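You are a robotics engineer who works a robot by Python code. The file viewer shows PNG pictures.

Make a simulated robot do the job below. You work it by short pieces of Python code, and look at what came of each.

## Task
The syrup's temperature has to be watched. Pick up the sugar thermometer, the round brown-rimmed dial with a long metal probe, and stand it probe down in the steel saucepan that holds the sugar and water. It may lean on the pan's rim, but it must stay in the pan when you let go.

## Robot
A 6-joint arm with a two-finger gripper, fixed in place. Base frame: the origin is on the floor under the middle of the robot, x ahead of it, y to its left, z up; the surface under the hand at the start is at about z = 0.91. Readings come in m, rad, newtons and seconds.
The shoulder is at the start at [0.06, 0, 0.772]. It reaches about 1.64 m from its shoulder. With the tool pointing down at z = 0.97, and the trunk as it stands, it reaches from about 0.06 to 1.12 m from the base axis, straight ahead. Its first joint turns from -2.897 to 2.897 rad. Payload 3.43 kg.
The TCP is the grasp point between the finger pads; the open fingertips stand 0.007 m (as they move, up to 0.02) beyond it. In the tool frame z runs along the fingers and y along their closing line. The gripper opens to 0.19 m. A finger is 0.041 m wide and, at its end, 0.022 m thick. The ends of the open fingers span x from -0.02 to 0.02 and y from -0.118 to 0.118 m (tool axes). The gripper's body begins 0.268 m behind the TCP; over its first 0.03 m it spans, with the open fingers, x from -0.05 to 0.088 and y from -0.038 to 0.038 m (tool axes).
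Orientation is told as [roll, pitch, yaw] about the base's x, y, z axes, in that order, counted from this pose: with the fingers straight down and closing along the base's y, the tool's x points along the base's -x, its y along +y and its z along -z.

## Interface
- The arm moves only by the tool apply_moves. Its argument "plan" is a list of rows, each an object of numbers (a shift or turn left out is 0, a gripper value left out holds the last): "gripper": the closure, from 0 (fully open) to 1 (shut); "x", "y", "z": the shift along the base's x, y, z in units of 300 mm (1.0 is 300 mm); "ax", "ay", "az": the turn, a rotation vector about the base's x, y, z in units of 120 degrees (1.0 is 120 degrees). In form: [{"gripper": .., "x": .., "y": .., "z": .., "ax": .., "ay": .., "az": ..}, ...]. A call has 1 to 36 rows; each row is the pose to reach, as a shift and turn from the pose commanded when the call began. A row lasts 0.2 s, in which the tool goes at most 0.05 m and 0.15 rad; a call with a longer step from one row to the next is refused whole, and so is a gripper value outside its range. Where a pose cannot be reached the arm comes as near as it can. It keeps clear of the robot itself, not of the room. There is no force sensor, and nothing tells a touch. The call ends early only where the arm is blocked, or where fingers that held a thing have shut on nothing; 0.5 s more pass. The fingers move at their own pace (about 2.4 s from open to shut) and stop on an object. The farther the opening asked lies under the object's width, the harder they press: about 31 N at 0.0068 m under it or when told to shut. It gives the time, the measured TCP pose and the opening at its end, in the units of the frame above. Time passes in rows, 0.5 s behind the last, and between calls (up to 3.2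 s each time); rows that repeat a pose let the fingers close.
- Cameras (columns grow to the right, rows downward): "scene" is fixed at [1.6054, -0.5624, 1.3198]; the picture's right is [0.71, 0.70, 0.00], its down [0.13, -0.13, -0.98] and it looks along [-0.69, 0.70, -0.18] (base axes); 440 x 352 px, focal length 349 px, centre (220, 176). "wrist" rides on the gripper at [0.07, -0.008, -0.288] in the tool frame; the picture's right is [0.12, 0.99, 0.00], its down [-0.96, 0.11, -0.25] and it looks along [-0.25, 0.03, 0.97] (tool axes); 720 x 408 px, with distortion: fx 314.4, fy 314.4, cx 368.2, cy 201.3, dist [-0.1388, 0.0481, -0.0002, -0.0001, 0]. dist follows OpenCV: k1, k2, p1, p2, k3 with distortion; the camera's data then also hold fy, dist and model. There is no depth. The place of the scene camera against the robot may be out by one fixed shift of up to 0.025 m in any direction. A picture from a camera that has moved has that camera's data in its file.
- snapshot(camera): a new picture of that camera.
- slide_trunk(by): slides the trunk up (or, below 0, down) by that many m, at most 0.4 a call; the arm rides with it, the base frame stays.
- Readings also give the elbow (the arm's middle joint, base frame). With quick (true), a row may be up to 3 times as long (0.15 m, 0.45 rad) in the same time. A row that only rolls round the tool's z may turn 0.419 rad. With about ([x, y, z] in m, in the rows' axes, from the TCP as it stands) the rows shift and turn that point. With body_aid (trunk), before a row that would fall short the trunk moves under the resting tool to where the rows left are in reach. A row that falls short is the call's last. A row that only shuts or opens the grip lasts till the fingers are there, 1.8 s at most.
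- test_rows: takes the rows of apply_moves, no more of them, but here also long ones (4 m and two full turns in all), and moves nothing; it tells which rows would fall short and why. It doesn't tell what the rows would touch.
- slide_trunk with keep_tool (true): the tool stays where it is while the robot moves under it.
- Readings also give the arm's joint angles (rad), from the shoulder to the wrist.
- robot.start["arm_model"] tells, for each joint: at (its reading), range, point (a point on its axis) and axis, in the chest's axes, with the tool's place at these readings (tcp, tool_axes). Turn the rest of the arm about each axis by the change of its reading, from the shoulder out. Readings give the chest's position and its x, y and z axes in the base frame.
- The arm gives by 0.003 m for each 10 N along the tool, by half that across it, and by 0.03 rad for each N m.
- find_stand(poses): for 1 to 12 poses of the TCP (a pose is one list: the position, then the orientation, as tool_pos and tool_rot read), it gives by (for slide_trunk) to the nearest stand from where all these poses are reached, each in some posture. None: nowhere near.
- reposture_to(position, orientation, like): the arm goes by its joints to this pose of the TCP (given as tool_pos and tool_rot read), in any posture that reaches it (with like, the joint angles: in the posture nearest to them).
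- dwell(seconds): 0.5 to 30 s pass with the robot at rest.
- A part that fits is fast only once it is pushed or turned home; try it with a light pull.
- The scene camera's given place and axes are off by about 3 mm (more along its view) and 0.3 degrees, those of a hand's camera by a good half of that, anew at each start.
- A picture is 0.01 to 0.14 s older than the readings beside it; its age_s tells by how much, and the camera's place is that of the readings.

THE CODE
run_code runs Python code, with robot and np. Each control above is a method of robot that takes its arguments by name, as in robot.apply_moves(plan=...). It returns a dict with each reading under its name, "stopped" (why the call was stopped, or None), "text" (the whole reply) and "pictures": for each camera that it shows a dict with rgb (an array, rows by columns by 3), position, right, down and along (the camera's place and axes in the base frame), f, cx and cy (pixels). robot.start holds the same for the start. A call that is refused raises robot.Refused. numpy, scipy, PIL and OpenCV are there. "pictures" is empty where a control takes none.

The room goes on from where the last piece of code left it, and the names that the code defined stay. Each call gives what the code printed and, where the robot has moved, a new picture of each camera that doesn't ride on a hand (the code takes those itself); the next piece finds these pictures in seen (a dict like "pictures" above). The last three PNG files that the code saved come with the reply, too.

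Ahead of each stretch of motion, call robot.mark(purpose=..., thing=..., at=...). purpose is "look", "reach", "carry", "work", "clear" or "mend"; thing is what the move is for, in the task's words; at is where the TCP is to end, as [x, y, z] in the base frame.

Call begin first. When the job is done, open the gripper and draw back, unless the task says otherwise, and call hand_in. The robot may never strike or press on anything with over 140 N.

Request:
begin()

```text
The code runs in /workdir/runs/start0.
time_s: 0.0
tool_pos: [0.5494, -0.2129, 1.3243]
tool_rot: [-0.002, -0.004, 0.0]
grip_width: 0.1897
joint angles: [0.408, 0.059, 0.0, 1.068, 0.0, 2.011, -0.407]
elbow: [0.1417, -0.0332, 1.4755]
trunk travel left (down, up): [-0.147, 0.093]
chest position: [0.0001, -0.0002, 0.7724]
chest axes: [[1.0, -0.0002, 0.0], [0.0002, 1.0, 0.0], [0.0, 0.0, 1.0]]
at 0 s; pictures: scene
```

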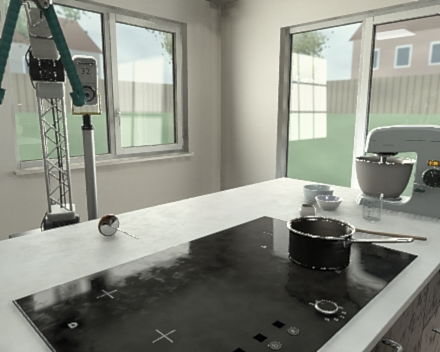

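```python
from PIL import Image
import cv2
print(robot.start.keys())
print(robot.start['arm_model'])
s=robot.snapshot(camera='scene'); w=robot.snapshot(camera='wrist')
print(s['text']); print(w['text'])
S=s['pictures']['scene']; W=w['pictures']['wrist']
for P in (S,W): print({k:v for k,v in P.items() if k!='rgb'})
Image.fromarray(S['rgb']).resize((1320,1056),Image.BICUBIC).save('s.png')
Image.fromarray(W['rgb']).resize((1440,816),Image.BICUBIC).save('w.png')
```

```text
dict_keys(['stopped', 'text', 'time_s', 'tool_pos', 'tool_rot', 'grip_width', 'joint angles', 'elbow', 'trunk travel left (down, up)', 'chest position', 'chest axes', 'pictures', 'arm_model'])
{'at': [0.40806, 0.05917, 0.0, 1.06884, 0.00017, 2.00992, -0.40753], 'range': [[-2.86234, 2.86234], [-1.46608, 2.05949], [0.0, 0.0], [0.03491, 2.56563], [-2.86234, 2.86234], [-2.00713, 2.00713], [-3.00197, 3.00197]], 'point': [[0.06, 0.0, -0.2143], [0.06, 0.0, 0.0001], [0.0715, -0.005, 0.212], [0.1419, -0.0354, 0.7037], [0.2592, -0.0861, 0.8169], [0.5482, -0.2111, 0.9662], [0.5484, -0.2112, 0.8962]], 'axis': [[0.0, 0.0, -1.0], [0.3969, 0.9179, 0.0], [0.0, 0.0, 0.0], [0.3969, 0.9179, 0.0], [0.8293, -0.3586, 0.4285], [0.3969, 0.9179, 0.0001], [0.0034, -0.0014, -1.0]], 'slides': [False, False, False, False, False, False, False], 'tcp': [0.5496, -0.2117, 0.5512], 'tool_axes': [[-1.0, 0.0006, -0.0034], [0.0006, 1.0, -0.0014], [0.0034, -0.0014, -1.0]]}
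taken
taken
{'position': array([ 1.6054, -0.5624,  1.3198]), 'right': array([0.711 , 0.7032, 0.    ]), 'down': array([ 0.1252, -0.1266, -0.984 ]), 'along': array([-0.692 ,  0.6996, -0.178 ]), 'f': 349.2, 'cx': 220.0, 'cy': 176.0, 'age_s': 0.116}
{'position': array([ 0.4787, -0.2193,  1.6109]), 'right': array([-1.189e-01,  9.929e-01, -4.000e-04]), 'down': array([0.9612, 0.1151, 0.2507]), 'along': array([ 0.249 ,  0.0294, -0.9681]), 'f': 314.4, 'cx': 368.2, 'cy': 201.3, 'fy': 314.4, 'dist': array([-1.388e-01,  4.810e-02, -2.000e-04, -1.000e-04,  0.000e+00]), 'model': 'radial', 'age_s': 0.024}
at 0 s; pictures: s.png, w.png
```

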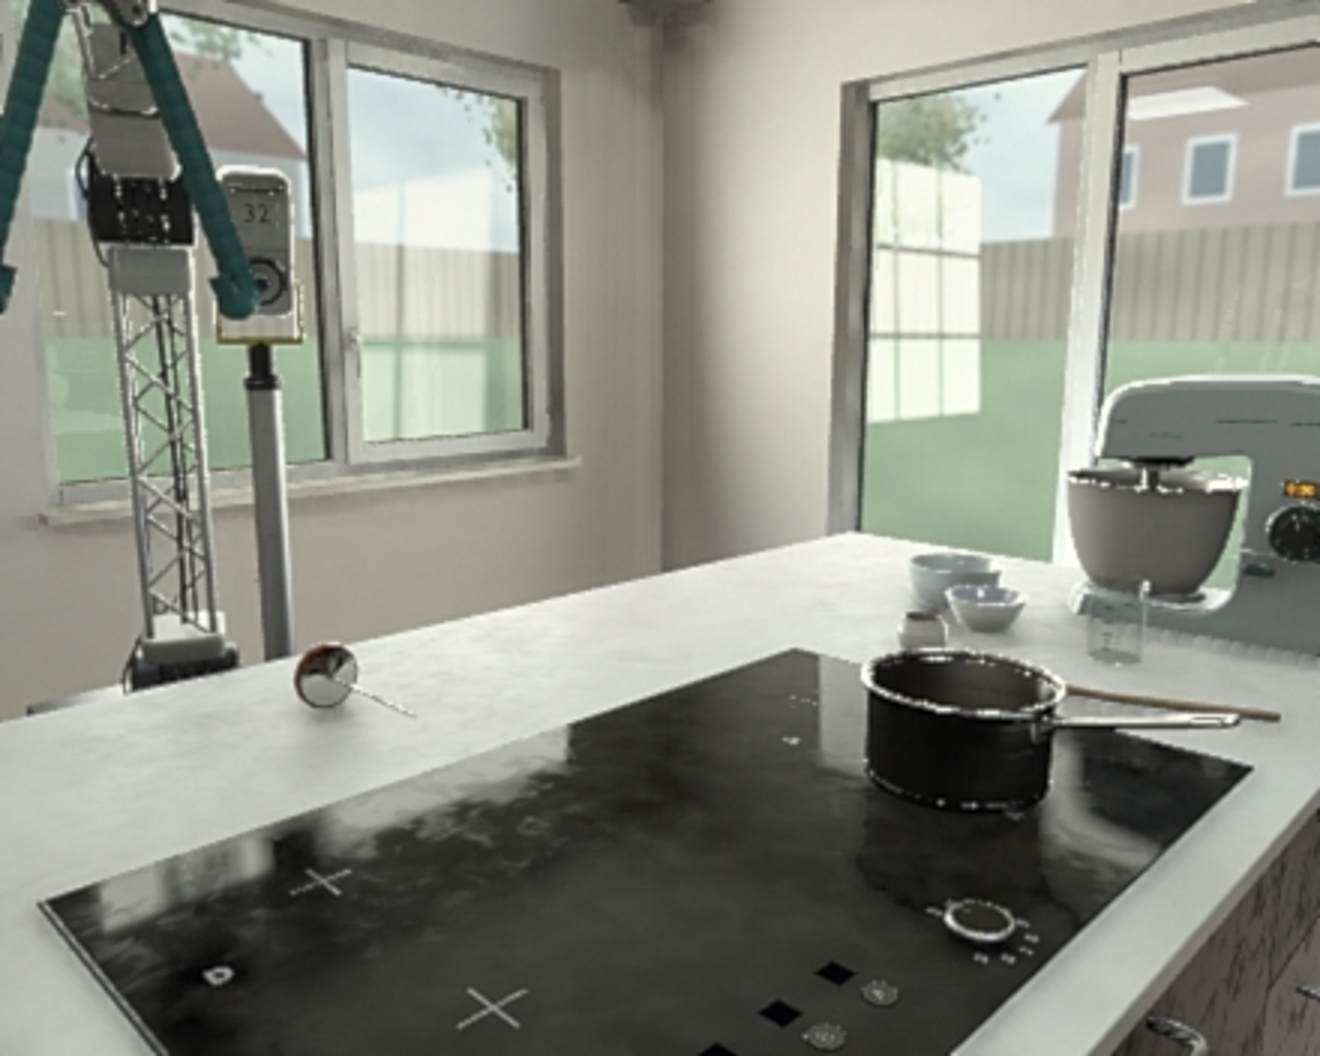

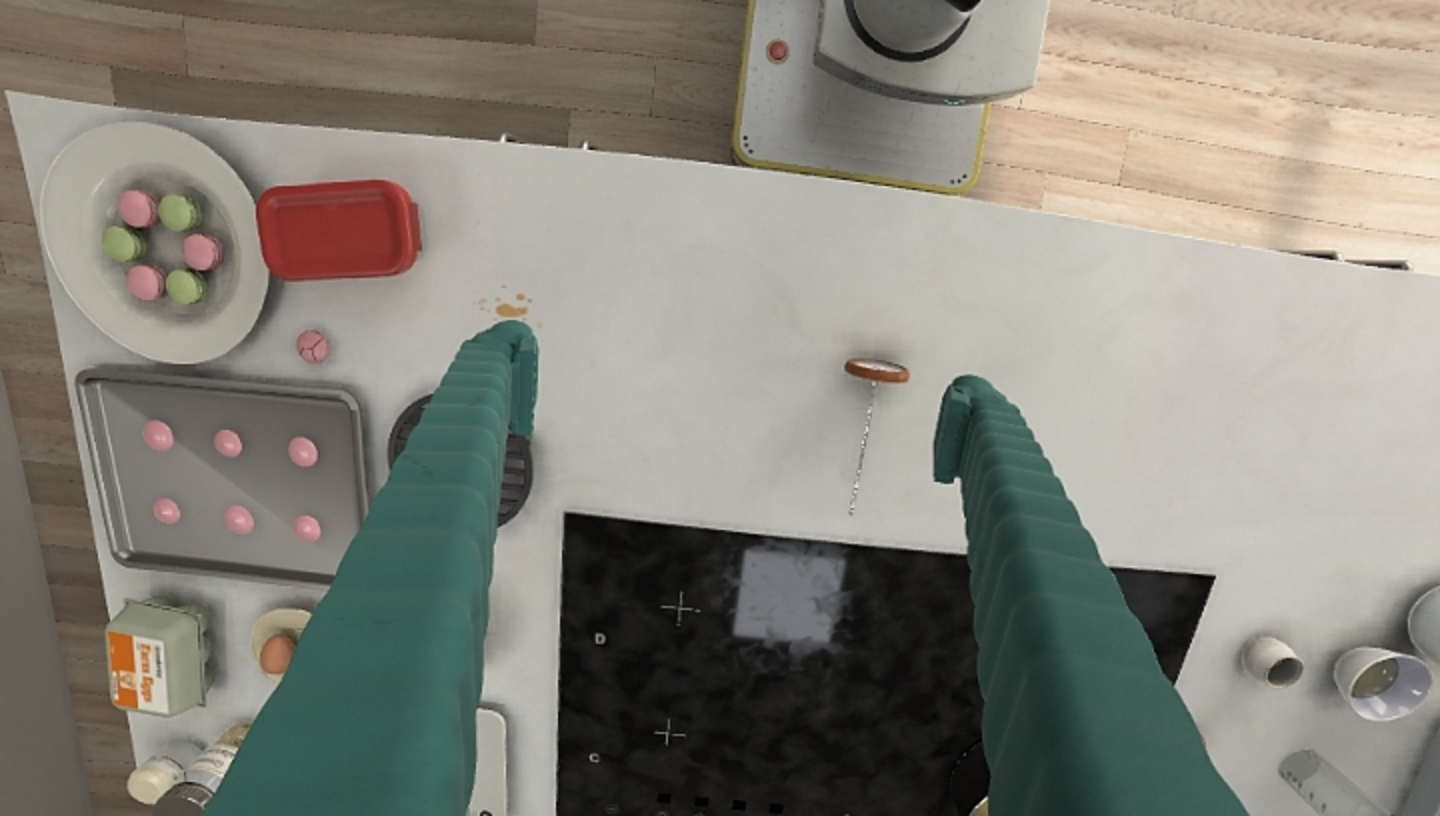

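```python
def ray(P,u,v):
    if 'dist' in P:
        K=np.array([[P['f'],0,P['cx']],[0,P['fy'],P['cy']],[0,0,1]])
        x,y=cv2.undistortPointsIter(np.array([[[u,v]]],float),K,np.array(P['dist']),None,None,(3,100,1e-9))[0,0]
    else:
        x,y=(u-P['cx'])/P['f'],(v-P['cy'])/P['f']
    d=x*np.array(P['right'])+y*np.array(P['down'])+np.array(P['along'])
    return np.array(P['position']),d/np.linalg.norm(d)
def onz(P,u,v,z):
    o,d=ray(P,u,v); return o+d*(z-o[2])/d[2]
def proj(P,X):
    X=np.atleast_2d(X)-P['position']
    x=X@P['right']/(X@P['along']); y=X@P['down']/(X@P['along'])
    if 'dist' in P:
        k1,k2,p1,p2,k3=P['dist']; r2=x*x+y*y; k=1+k1*r2+k2*r2**2+k3*r2**3
        x,y=x*k+2*p1*x*y+p2*(r2+2*x*x), y*k+p1*(r2+2*y*y)+2*p2*x*y
    return np.stack([x*P['f']+P['cx'],y*P['f']+P['cy']],-1)
def tri(*obs):
    A=np.zeros((3,3));b=np.zeros(3);rs=[ray(*o) for o in obs]
    for o,d in rs:
        M=np.eye(3)-np.outer(d,d);A+=M;b+=M@o
    X=np.linalg.solve(A,b)
    return X,[np.linalg.norm(np.cross(X-o,d)) for o,d in rs]
def crop(P,box,k,name,pts=None):
    im=Image.fromarray(P['rgb']).crop(box).resize(((box[2]-box[0])*k,(box[3]-box[1])*k),Image.BICUBIC)
    if pts is not None:
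        a=np.array(im)
        for u,v in pts: cv2.circle(a,(int((u+.5-box[0])*k),int((v+.5-box[1])*k)),1,(0,255,0),-1)
        im=Image.fromarray(a)
    im.save(name)
crop(S,(90,205,150,250),18,'a.png')
crop(W,(400,165,480,270),10,'b.png')
crop(S,(275,200,435,290),8,'c.png')
```

```text
at 0 s; pictures: a.png, b.png, c.png
```

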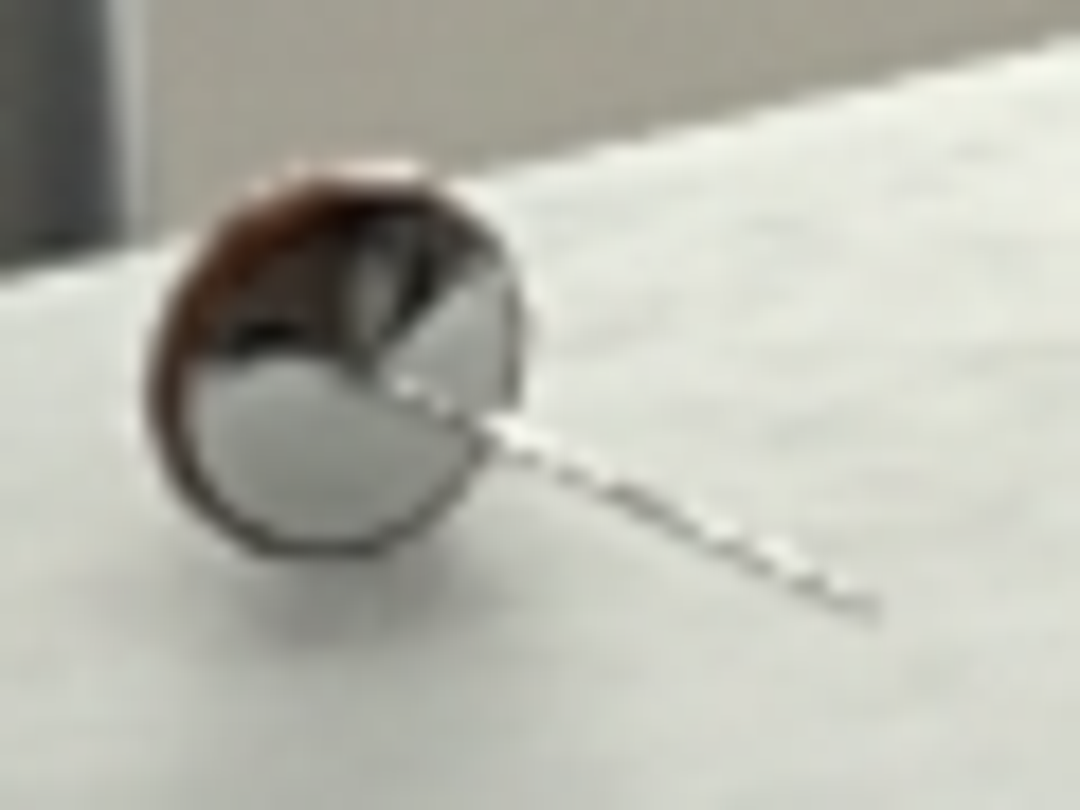

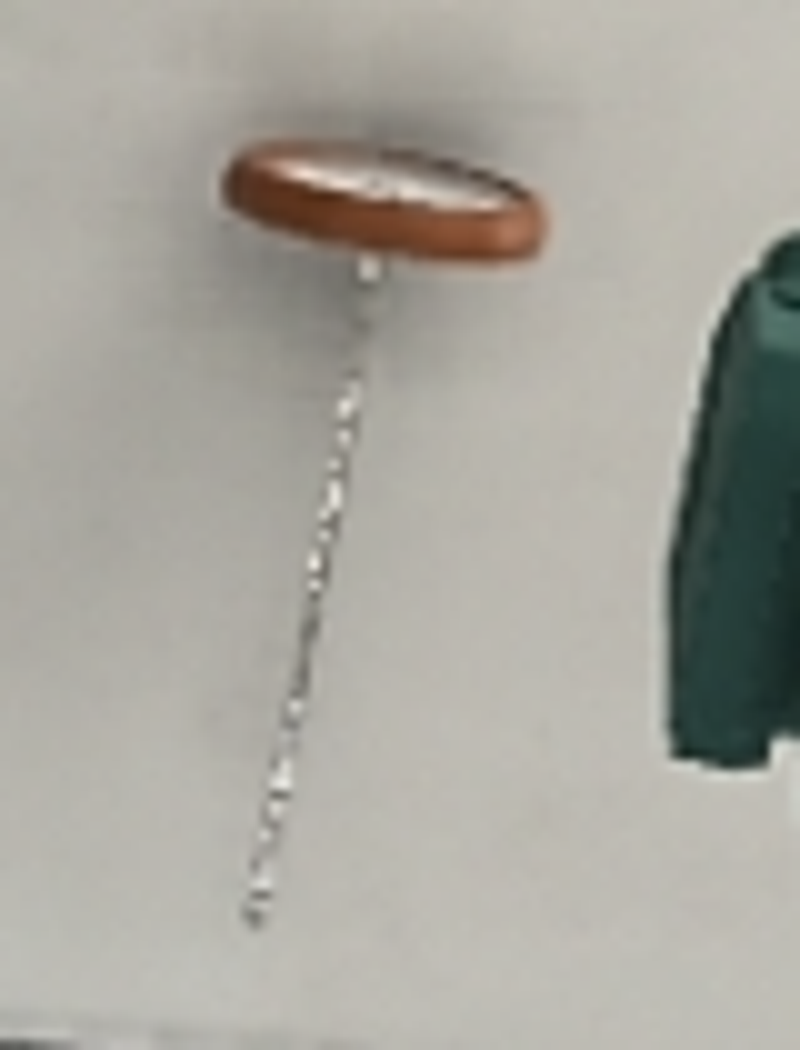

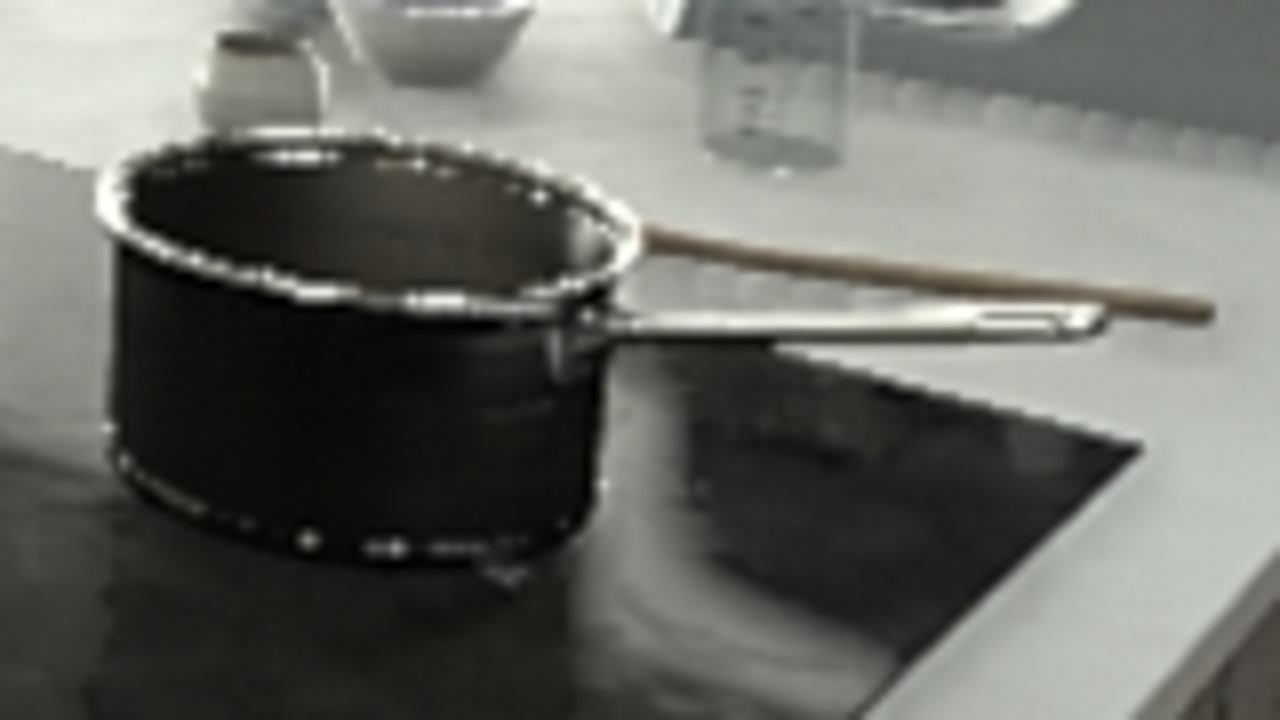

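```python
np.set_printoptions(precision=4,suppress=True)
pairs={'tip':((90+880/18-.5,205+612/18-.5),(400+25.2-.5,165+92.8-.5)),
'dial':((90+335/18-.5,205+362/18-.5),(400+38.6-.5,165+20.3-.5)),
'hobNL':((38/3-.5,903/3-.5),(565/2-.5,512/2-.5)),
'hobNR':((796/3-.5,647/3-.5),(1216/2-.5,575/2-.5)),
'crossD':((322/3-.5,882/3-.5),(680/2-.5,608/2-.5)),
'crossC':((493/3-.5,1008/3-.5),(668.5/2-.5,733/2-.5)),
'D':((218/3-.5,975/3-.5),(600/2-.5,638/2-.5)),
}
for k,(a,b) in pairs.items():
    print(k,tri((S,*a),(W,*b)),onz(S,*a,.91),onz(W,*b,.91))
print(onz(W,400+22.3-.5,165+18.5-.5,.945),onz(W,400+55-.5,165+22.5-.5,.945))
for z in (.99,1.0,1.01,1.02):
    print(z,[onz(S,275+u/8-.5,200+v/8-.5,z)[:2] for u,v in [(97,200),(643,245),(300,132),(420,308)]])
print([onz(S,275+u/8-.5,200+v/8-.5,.915)[:2] for u,v in [(110,450),(600,500),(400,565),(250,540)]])
```

```text
tip (array([ 0.7632, -0.052 ,  0.9617]), [np.float64(0.005738718701643619), np.float64(0.0057387187016435465)]) [0.6382 0.0308 0.91  ] [ 0.7826 -0.0446  0.91  ]
dial (array([ 0.593 , -0.0541,  0.9658]), [np.float64(0.003811341478782304), np.float64(0.0038113414787823165)]) [0.4314 0.0317 0.91  ] [ 0.6012 -0.0438  0.91  ]
hobNL (array([ 0.8115, -0.3872,  0.9276]), [np.float64(0.00026790271341014415), np.float64(0.0002679027134100877)]) [ 0.7758 -0.3796  0.91  ] [ 0.8202 -0.3912  0.91  ]
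hobNR (array([0.8183, 0.4682, 0.9277]), [np.float64(0.009505370304585007), np.float64(0.00950537030458504)]) [0.7717 0.5399 0.91  ] [0.8199 0.4734 0.91  ]
crossD (array([ 0.9264, -0.2352,  0.9271]), [np.float64(0.003469441112566861), np.float64(0.0034694411125669048)]) [ 0.8968 -0.217   0.91  ] [ 0.9359 -0.2388  0.91  ]
crossC (array([ 1.1319, -0.233 ,  0.9232]), [np.float64(0.004200912901935383), np.float64(0.004200912901935448)]) [ 1.1161 -0.2171  0.91  ] [ 1.1416 -0.237   0.91  ]
D (array([ 0.9846, -0.3346,  0.9261]), [np.float64(0.0019822841946108127), np.float64(0.001982284194610733)]) [ 0.9597 -0.3233  0.91  ] [ 0.9958 -0.3392  0.91  ]
[ 0.5955 -0.0887  0.945 ] [ 0.5955 -0.0157  0.945 ]
0.99 [array([1.0405, 0.293 ]), array([1.2083, 0.3871]), array([1.0491, 0.425 ]), array([1.1828, 0.2722])]
1.0 [array([1.0577, 0.2671]), array([1.2203, 0.3583]), array([1.066, 0.395]), array([1.1957, 0.2469])]
1.01 [array([1.0748, 0.2412]), array([1.2324, 0.3295]), array([1.0829, 0.3651]), array([1.2085, 0.2216])]
1.02 [array([1.0919, 0.2152]), array([1.2444, 0.3007]), array([1.0997, 0.3352]), array([1.2213, 0.1963])]
[array([1.0783, 0.2499]), array([1.2226, 0.3325]), array([1.1985, 0.2376]), array([1.1537, 0.2197])]
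at 0 s; pictures: none, as the robot has not moved
```

```python
from scipy.optimize import least_squares
from scipy.spatial.transform import Rotation as Rot, Slerp
def shifted(P,s):
    Q=dict(P);Q['position']=np.array(P['position'])+s;return Q
zs={'tip':.912,'dial':.946}
def res(s):
    r=[]
    for k,(a,b) in pairs.items():
        X=onz(W,*b,zs.get(k,.914)); r+=list(proj(shifted(S,s),X)[0]-a)
    return np.array(r)
f=least_squares(res,np.zeros(3)); print(f.x,f.fun)
S2=shifted(S,f.x)
print(proj(S2,[[.5494,-.2129+.095,1.3243],[.5494+.02,-.2129+.118,1.317],[.5494-.02,-.2129+.095,1.317],[.5494+.02,-.2129-.095,1.3243]]))
crop(S,(0,60,110,130),10,'a.png',proj(S2,[[.5494+dx,-.2129+dy,1.3243+dz] for dx in(-.02,.02) for dy in (-.095,.095,.118) for dz in (0,-.007)]))
def circ(c,r,z,n=60):
    t=np.linspace(0,2*np.pi,n,endpoint=False);return np.stack([c[0]+r*np.cos(t),c[1]+r*np.sin(t),z+0*t],1)
rim=[(275+u/8-.5,200+v/8-.5) for u,v in [(97,200),(643,245),(300,130),(420,310),(200,140),(480,152),(580,188),(170,262),(300,298),(580,298)]]
bot=[(275+u/8-.5,200+v/8-.5) for u,v in [(110,455),(598,505),(400,565),(250,542),(520,552),(160,505)]]
def cd(P,C,pts):
    q=proj(P,C);return [np.min(np.linalg.norm(q-p,axis=1)) for p in pts]
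def res2(p): return np.array(cd(S2,circ(p[:2],p[2],p[3],2000),rim)+cd(S2,circ(p[:2],p[4],.917,2000),bot))
g=least_squares(res2,[1.15,.28,.09,1.0,.08],diff_step=1e-3);print(g.x,g.fun)
crop(S,(275,200,375,290),10,'c.png',proj(S2,np.vstack([circ(g.x[:2],g.x[2],g.x[3]),circ(g.x[:2],g.x[4],.917)])))
for pose in ([.596,-.052,.946,0,-.6,0],[1.07,.25,1.02,0,-.2,.25],[1.08,.25,1.08,0,0,.25]):
    print(robot.find_stand(poses=[pose])['text'])
```

```text
[-0.0121  0.0038 -0.0279] [ 5.3152 10.6817  0.0655 -0.848  -1.635  -1.8081  0.4621 -1.0034 -0.9421
 -1.359   0.0137 -1.9659 -1.4528 -1.0958]
[[ 72.6895 101.5891]
 [ 83.5176 104.1464]
 [ 70.0595 104.2433]
 [  0.5956  99.7139]]
[1.1661 0.2421 0.0861 1.0018 0.0779] [0.5685 0.3531 0.8086 0.3664 0.3235 0.4722 0.1873 0.0561 0.2725 0.6174
 0.1307 0.0328 0.101  0.0881 0.2679 0.0593]
by: 0.0
by: 0.0
by: None
at 0 s; pictures: scene, a.png, c.png
```

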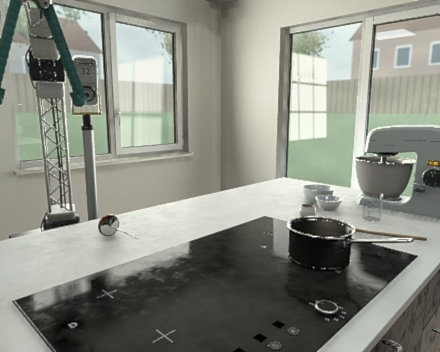

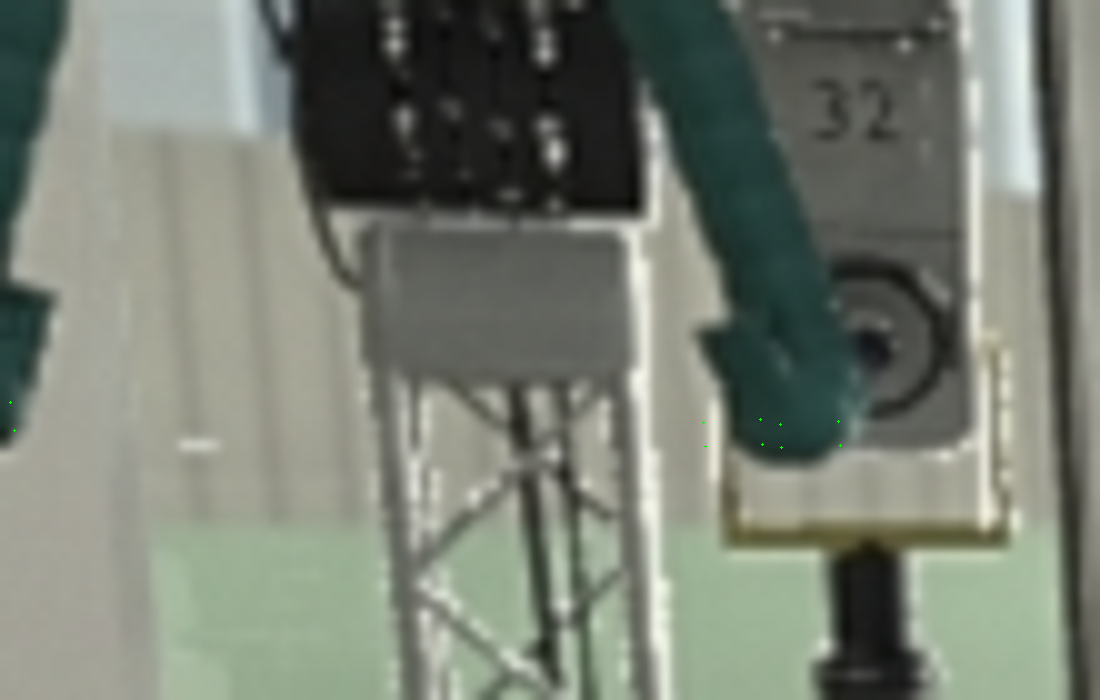

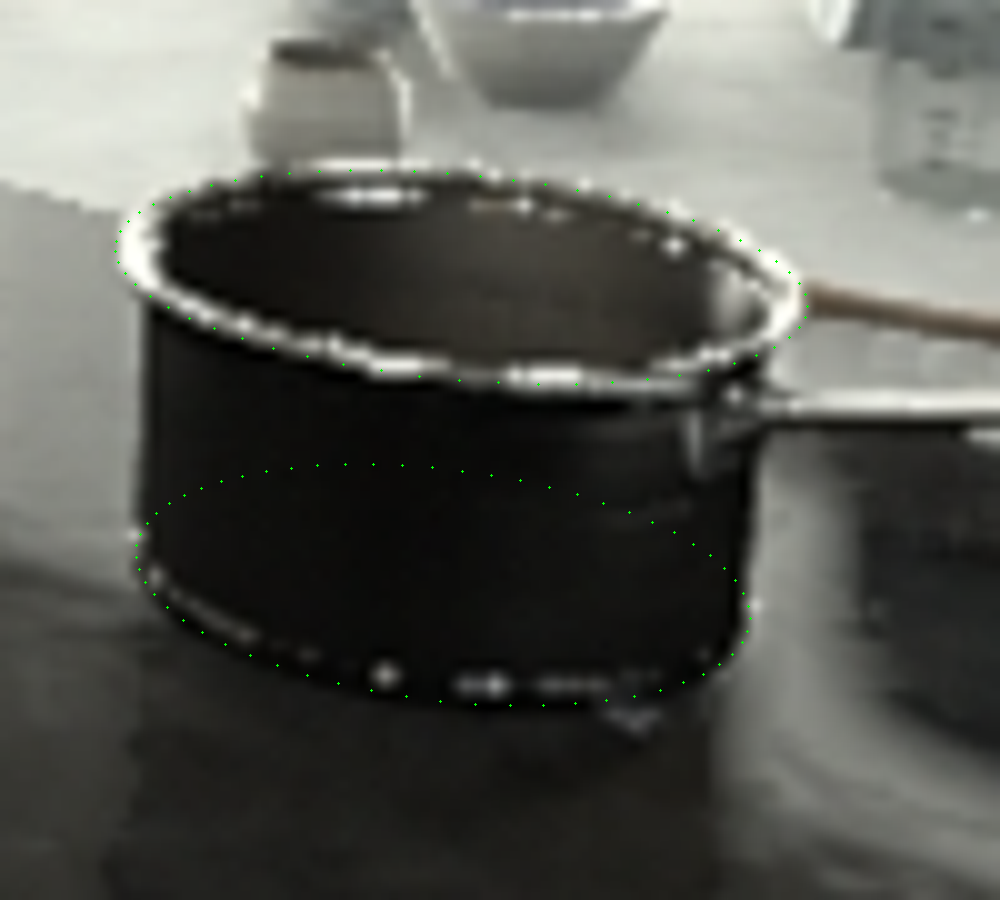

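```python
R0=np.diag([-1.,1,-1])
state=dict(robot.start)
def cur(): return np.array(state['tool_pos']),Rot.from_euler('xyz',state['tool_rot'])
def row(p0,r0,p,r,g=None):
    d=(np.array(p)-p0)/.3;a=(r*r0.inv()).as_rotvec()/np.radians(120)
    o=dict(x=d[0],y=d[1],z=d[2],ax=a[0],ay=a[1],az=a[2])
    if g is not None:o['gripper']=g
    return {k:float(v) for k,v in o.items()}
def E(p,y=0): return Rot.from_euler('xyz',[0,p,y],degrees=True)
p0,r0=cur()
for t in (45,50,55):
    print(t,robot.test_rows(plan=[row(p0,r0,[.56,-.052,1.04],E(-t)),row(p0,r0,[.592,-.052,.95],E(-t)),row(p0,r0,[.62,-.04,1.1],E(-t)),row(p0,r0,[1.02,.21,1.17],E(-t+42,12)),row(p0,r0,[1.11,.23,1.05],E(-t+45,12))])['text'])
for p in (0,-3,-5,-8,-10,-15):
    print(p,[robot.find_stand(poses=[[*X,0,np.radians(p),.2]])['text'] for X in ([1.11,.23,1.05],[1.05,.22,1.17])])
print(onz(W,*pairs['tip'][1],.945),onz(W,*pairs['dial'][1],.946))
```

```text
45 would fall short: row 4, 5 (row 4: joint 5 at its end (1 is at the shoulder); short by 0.028 m and 0.052 rad; no clear posture reaches the last pose from here; it does with the tool turned by [0.436, -0.279, 0.0] rad about the base axes; with body_aid the robot looks for a place from which the rows are in reach)
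50 would fall short: row 4, 5 (row 4: joint 5 at its end (1 is at the shoulder); short by 0.004 m and 0.0 rad; the last pose is in reach with the trunk moved by 0.05 m; with body_aid the robot looks for a place from which the rows are in reach)
55 would fall short: row 2 (row 2: joint 3 at its end (1 is at the shoulder); short by 0.022 m and 0.0 rad; another posture of the arm reaches the last pose; with body_aid the robot looks for a place from which the rows are in reach)
0 ['by: None', 'by: None']
-3 ['by: None', 'by: None']
-5 ['by: None', 'by: None']
-8 ['by: None', 'by: None']
-10 ['by: None', 'by: None']
-15 ['by: None', 'by: None']
[ 0.7674 -0.0533  0.945 ] [ 0.5949 -0.0529  0.946 ]
at 0 s; pictures: scene
```

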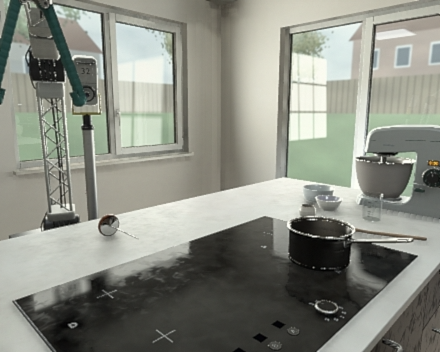

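```python
from scipy.interpolate import CubicSpline
def path(way,g=None,vmax=.04,wmax=.11,nmin=3):
    """smooth rows through waypoints [(pos,rot),...]"""
    p0,r0=cur()
    ps=np.array([p0]+[w[0] for w in way],float); rv=np.array([np.zeros(3)]+[(w[1]*r0.inv()).as_rotvec() for w in way])
    seg=np.maximum(np.linalg.norm(np.diff(ps,axis=0),axis=1)/vmax,np.linalg.norm(np.diff(rv,axis=0),axis=1)/wmax)
    s=np.r_[0,np.cumsum(seg)]; s/=s[-1]
    cp=CubicSpline(s,ps,bc_type='natural'); cr=CubicSpline(s,rv,bc_type='natural')
    for n in range(nmin,37):
        t=np.arange(n+1)/n; u=.25*t+.75*(3*t*t-2*t**3)
        P=cp(u);A=cr(u)
        if np.linalg.norm(np.diff(P,axis=0),axis=1).max()<=vmax and np.linalg.norm(np.diff(A,axis=0),axis=1).max()<=wmax:break
    return [row(p0,r0,P[i],Rot.from_rotvec(A[i])*r0,g) for i in range(1,n+1)]
def go(plan,**k):
    r=robot.apply_moves(plan=plan,**k); state.update(r); print(r['text']); return r
pre=[.560,-.053,1.03]
pl=path([(pre,E(-50))],g=.35)
t=robot.test_rows(plan=pl)['text'];print(len(pl),t)
if 'short:' not in t:
    robot.mark(purpose='reach',thing='sugar thermometer',at=pre)
    go(pl)
    W1=robot.snapshot(camera='wrist')['pictures']['wrist']; st1=dict(state)
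    Image.fromarray(W1['rgb']).resize((1440,816),Image.BICUBIC).save('w.png')
```

```text
12 every row is in reach
time_s: 2.9
tool_pos: [0.5596, -0.0511, 1.0294]
tool_rot: [-0.004, -0.871, 0.0]
grip_width: 0.1226
joint angles: [0.272, -0.524, 0.0, 2.407, 0.482, 0.452, -0.62]
elbow: [-0.242, 0.0835, 1.4095]
joints allow a turn about the tool's z of: [3.665, -2.443]
trunk travel left (down, up): [-0.147, 0.093]
chest position: [0.0001, -0.0001, 0.7724]
chest axes: [[1.0, 0.0, 0.0], [0.0, 1.0, -0.0001], [0.0, 0.0001, 1.0]]
at 3 s; pictures: scene, w.png
```

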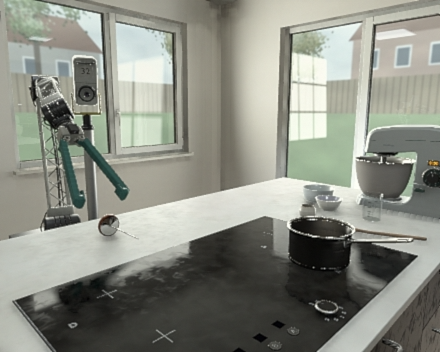

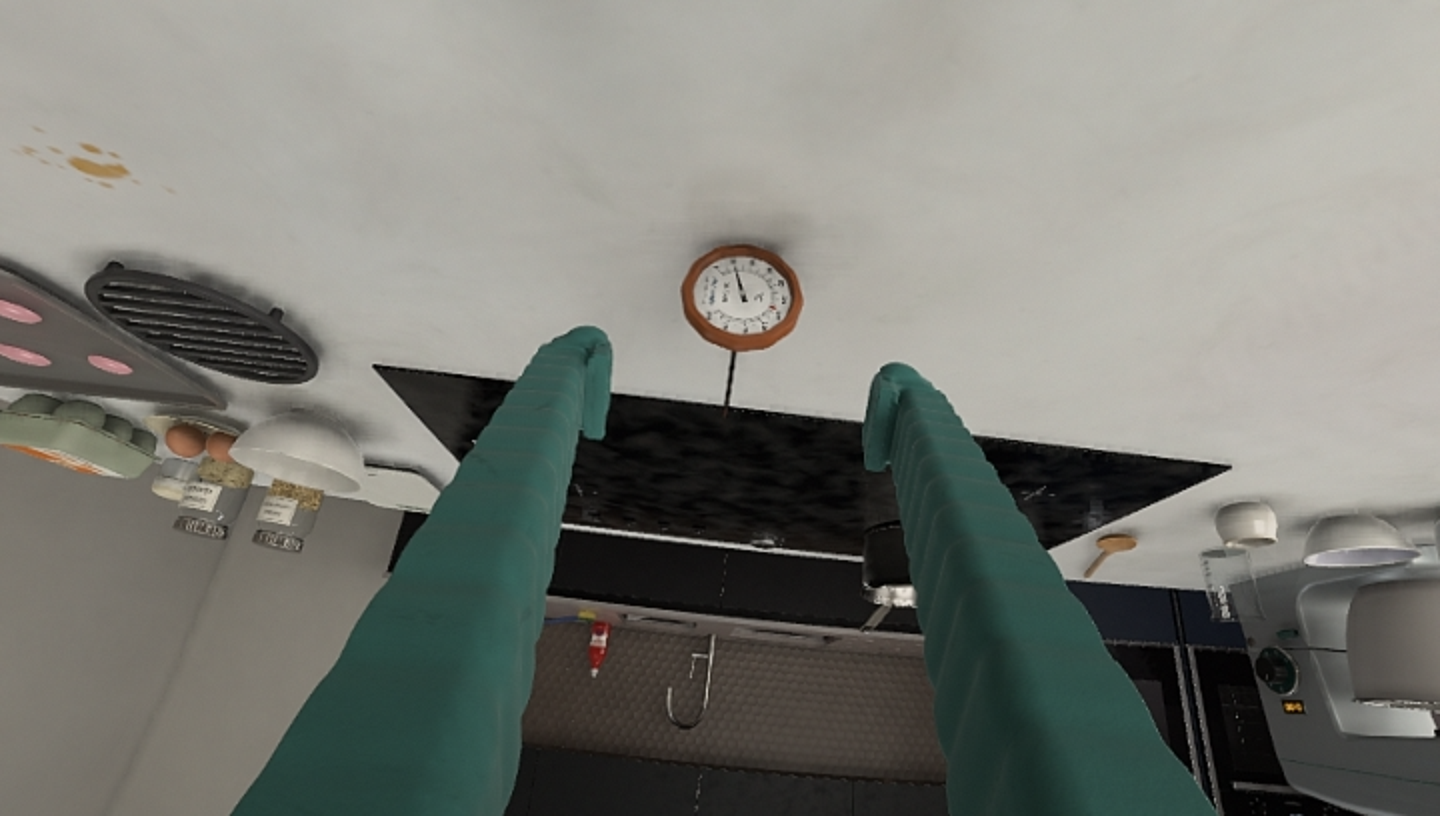

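```python
S1=seen['scene']
crop(W1,(330,110,415,220),10,'a.png')
crop(S1,(50,150,150,250),10,'b.png')
crop(W1,(400,230,500,330),10,'c.png',proj(W1,np.vstack([circ(g.x[:2],g.x[2],g.x[3]),circ(g.x[:2],g.x[4],.917)])))
h=lambda u,v:(u/2-.5,v/2-.5)
print('hobNL',tri((W,*pairs['hobNL'][1]),(W1,*h(372,364.5))))
print('hobNR',tri((W,*pairs['hobNR'][1]),(W1,*h(1233,465.5))))
print('stain',tri((W,*h(511,310)),(W1,*h(100,169))))
print('dial',tri((W,*pairs['dial'][1]),(W1,*h(742.5,297.5))))
print('tip',tri((W,*pairs['tip'][1]),(W1,*h(725,417))))
```

```text
hobNL (array([ 0.8199, -0.3926,  0.9089]), [np.float64(0.0014246202602778719), np.float64(0.0014246202602778203)])
hobNR (array([0.821 , 0.4739, 0.9083]), [np.float64(0.001014813670811939), np.float64(0.0010148136708118512)])
stain (array([ 0.5811, -0.4656,  0.9091]), [np.float64(7.357576720883964e-05), np.float64(7.357576720867257e-05)])
dial (array([ 0.5951, -0.0528,  0.9448]), [np.float64(0.00026962243623819586), np.float64(0.0002696224362381175)])
tip (array([ 0.7681, -0.0532,  0.9432]), [np.float64(0.00032819807500119626), np.float64(0.00032819807500116357)])
at 3 s; pictures: a.png, b.png, c.png
```

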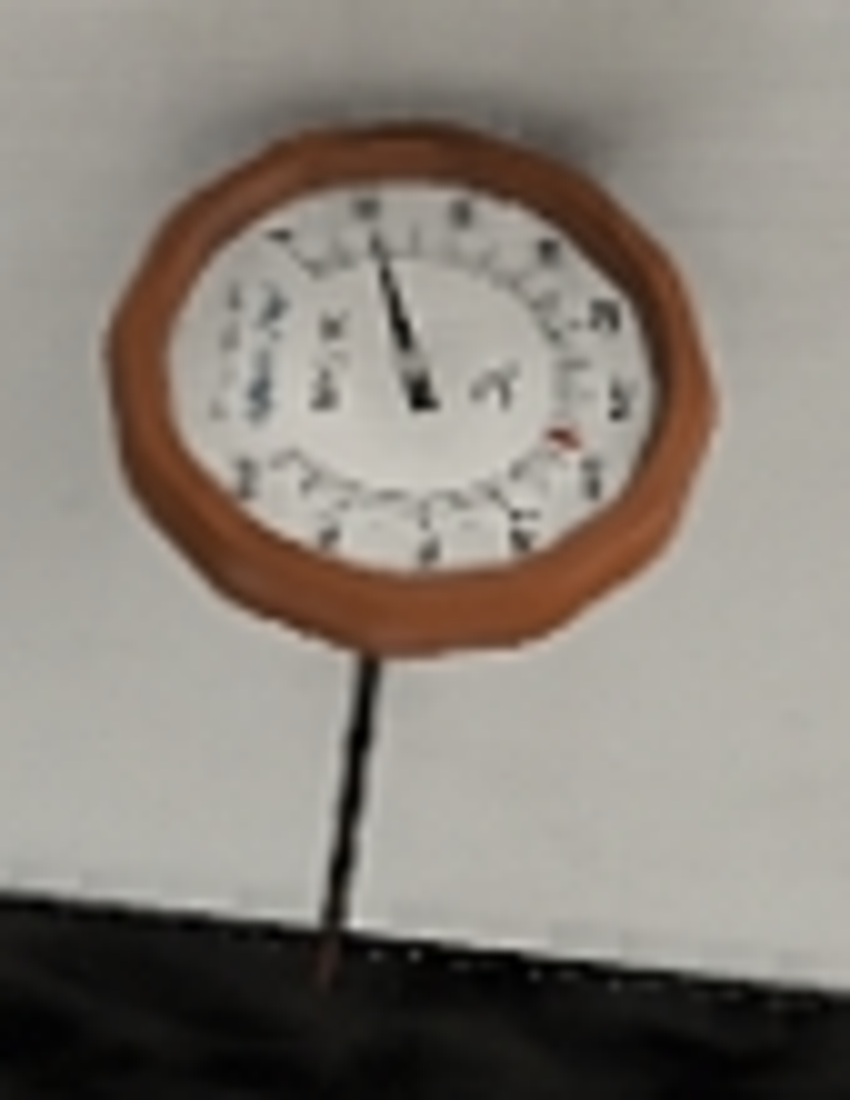

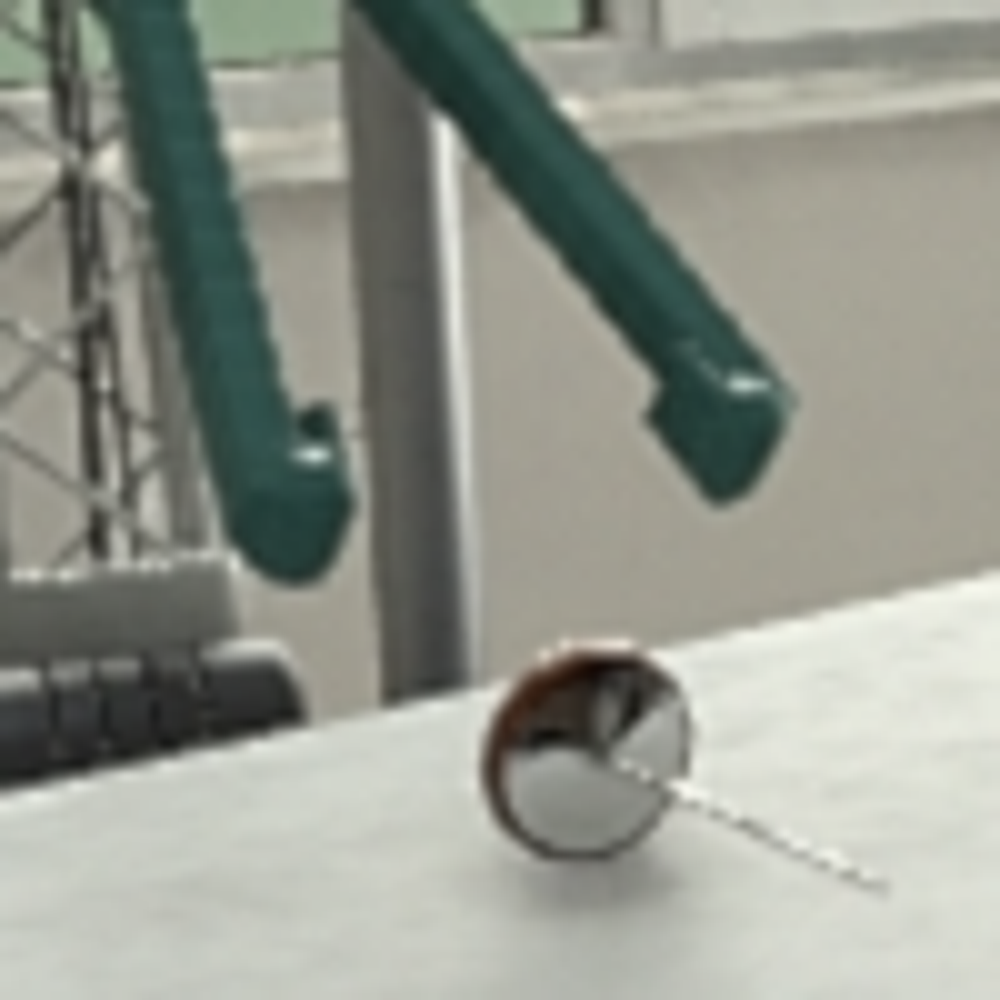

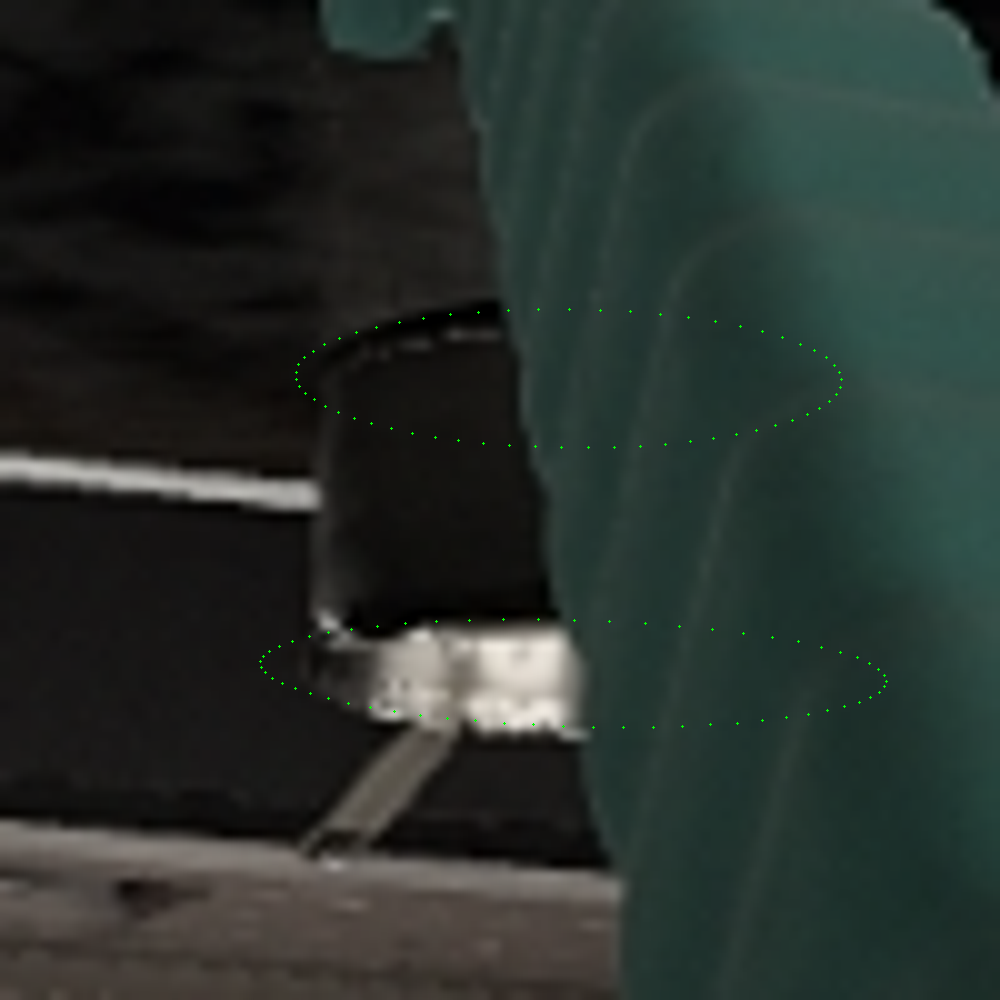

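```python
gp=[.592,-.0528,.9478]
pl=path([(gp,E(-50))],g=.4,vmax=.025)
t=robot.test_rows(plan=pl)['text'];print(len(pl),t)
if 'short:' not in t:
    robot.mark(purpose='reach',thing='sugar thermometer',at=gp)
    go(pl+[dict(pl[-1],gripper=1.0)])
    W2=robot.snapshot(camera='wrist')['pictures']['wrist']; st2=dict(state)
    Sx=robot.snapshot(camera='scene')['pictures']['scene']
    Image.fromarray(W2['rgb']).resize((1440,816),Image.BICUBIC).save('w.png')
    crop(Sx,(60,170,160,270),10,'b.png')
```

```text
5 every row is in reach
time_s: 5.9
tool_pos: [0.5917, -0.0528, 0.9491]
tool_rot: [0.006, -0.877, 0.001]
grip_width: 0.0709
joint angles: [0.251, -0.417, 0.0, 2.532, 0.88, 0.257, -1.028]
elbow: [-0.1745, 0.0615, 1.4403]
joints allow a turn about the tool's z of: [4.014, -2.094]
trunk travel left (down, up): [-0.147, 0.093]
chest position: [0.0001, -0.0002, 0.7724]
chest axes: [[1.0, 0.0, 0.0], [0.0, 1.0, -0.0001], [0.0, 0.0001, 1.0]]
at 6 s; pictures: scene, w.png, b.png
```

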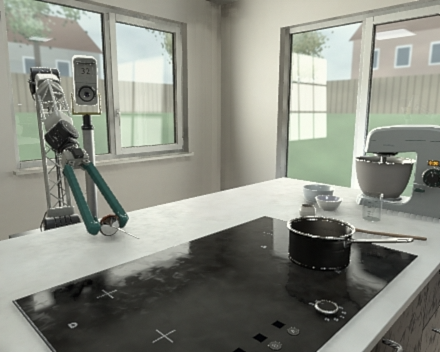

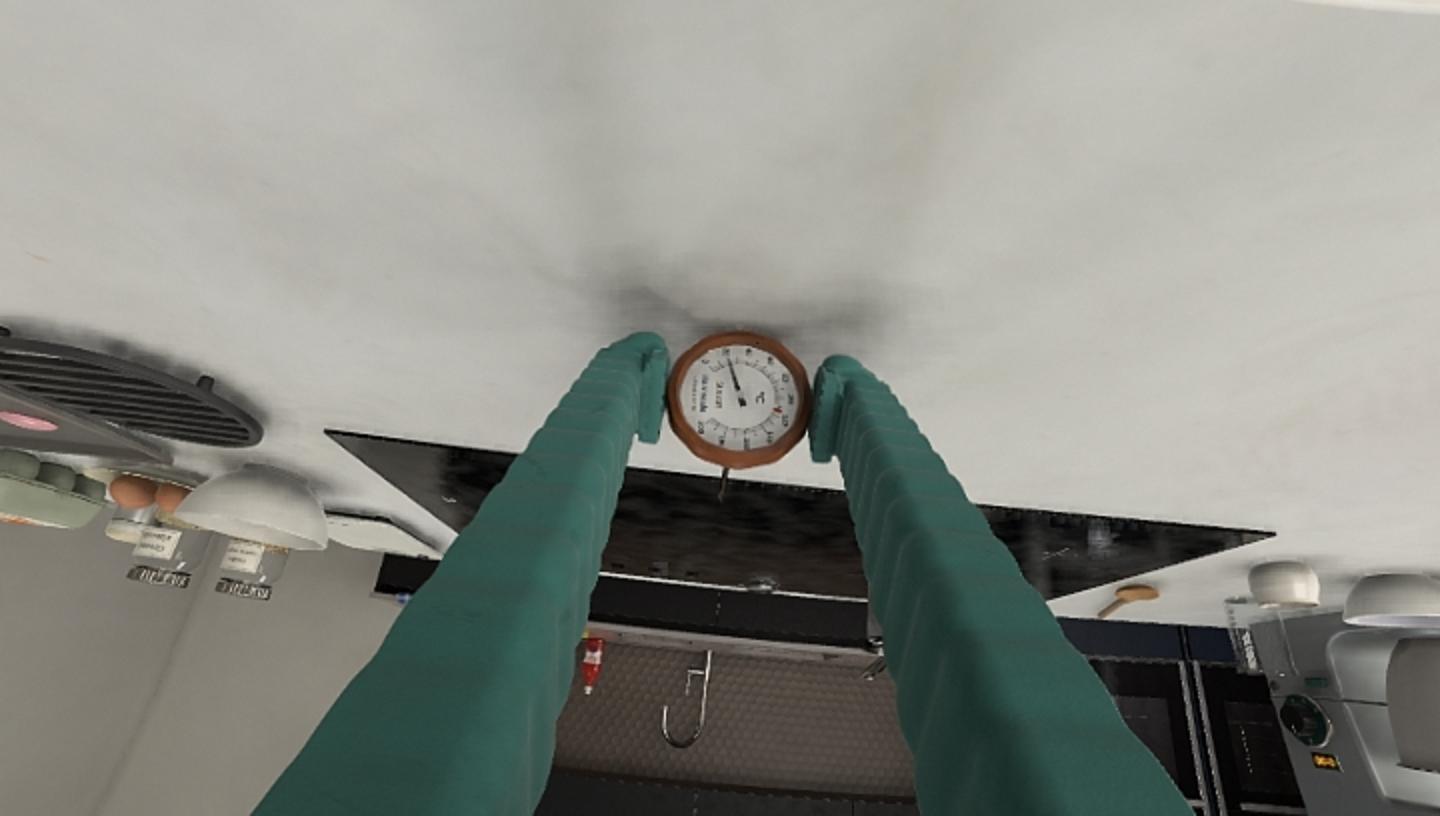

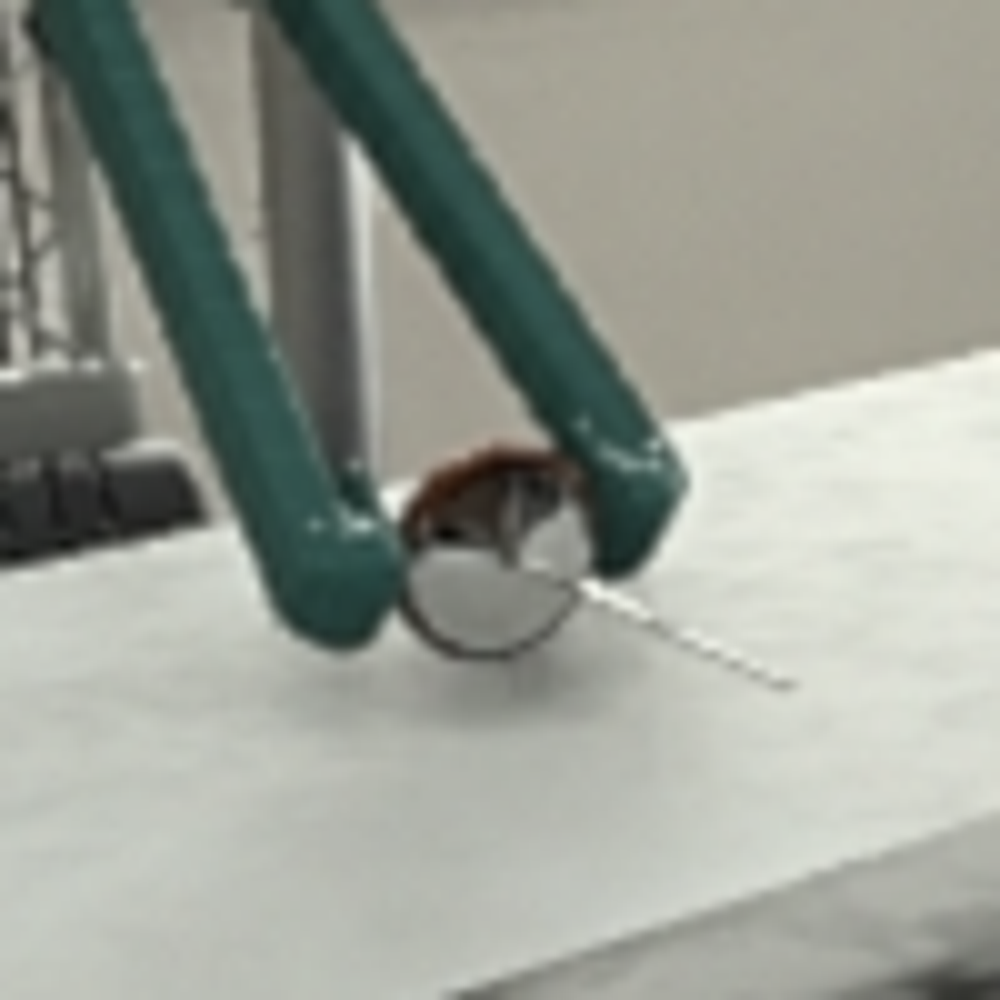

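```python
def Rt(st): return Rot.from_euler('xyz',st['tool_rot']).as_matrix()@R0
dial0=np.array([.5951,-.0528,.9448]);tip0=np.array([.7685,-.0532,.9435])
print(proj(W2,[dial0,tip0])*2+1)
dialT=Rt(st2).T@(dial0-st2['tool_pos']);tipT=Rt(st2).T@(tip0-st2['tool_pos']);print(dialT,tipT)
rh=E(-10,12.7); hov=np.array([1.17,.25,1.035])-rh.as_matrix()@R0@tipT;print(hov)
robot.mark(purpose='carry',thing='sugar thermometer',at=[float(x) for x in hov])
r=robot.slide_trunk(by=.09);state.update(r);print(r['text'])
p,_=cur()
pl=path([(p+(hov-p)*.5+[0,0,.02],E(-30,6)),(hov,rh)],vmax=.046)
t=robot.test_rows(plan=pl)['text'];print(len(pl),t)
if 'short:' not in t and .06<state['grip_width']<.08:
    go(pl)
W3=robot.snapshot(camera='wrist')['pictures']['wrist']; st3=dict(state)
S3=robot.snapshot(camera='scene')['pictures']['scene']
Image.fromarray(W3['rgb']).resize((1440,816),Image.BICUBIC).save('w.png')
crop(S3,(230,130,380,280),7,'b.png')
```

```text
[[736.218  394.4615]
 [717.2243 497.0492]]
[ 0.0011 -0.      0.0054] [-0.1088 -0.0014  0.1395]
[1.0416 0.2225 1.1535]
time_s: 7.5
tool_pos: [0.5907, -0.0534, 1.0368]
tool_rot: [0.005, -0.876, -0.003]
grip_width: 0.0709
joint angles: [0.253, -0.415, 0.0, 2.532, 0.88, 0.258, -1.028]
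elbow: [-0.1754, 0.062, 1.5281]
trunk travel left (down, up): [-0.237, 0.003]
chest position: [-0.0001, 0.0011, 0.8617]
chest axes: [[1.0, 0.0, 0.0001], [0.0, 1.0, -0.0001], [-0.0001, 0.0001, 1.0]]
17 every row is in reach
time_s: 11.4
tool_pos: [1.0435, 0.2238, 1.155]
tool_rot: [0.004, -0.174, 0.222]
grip_width: 0.0709
joint angles: [-0.222, 0.607, 0.0, 0.766, 0.003, 1.593, -0.002]
elbow: [0.4916, 0.0967, 1.4164]
joints allow a turn about the tool's z of: [2.967, -2.967]
trunk travel left (down, up): [-0.237, 0.003]
chest position: [0.0001, 0.0012, 0.8617]
chest axes: [[1.0, 0.0, -0.0002], [0.0, 1.0, -0.0002], [0.0002, 0.0002, 1.0]]
at 11 s; pictures: scene, w.png, b.png
```

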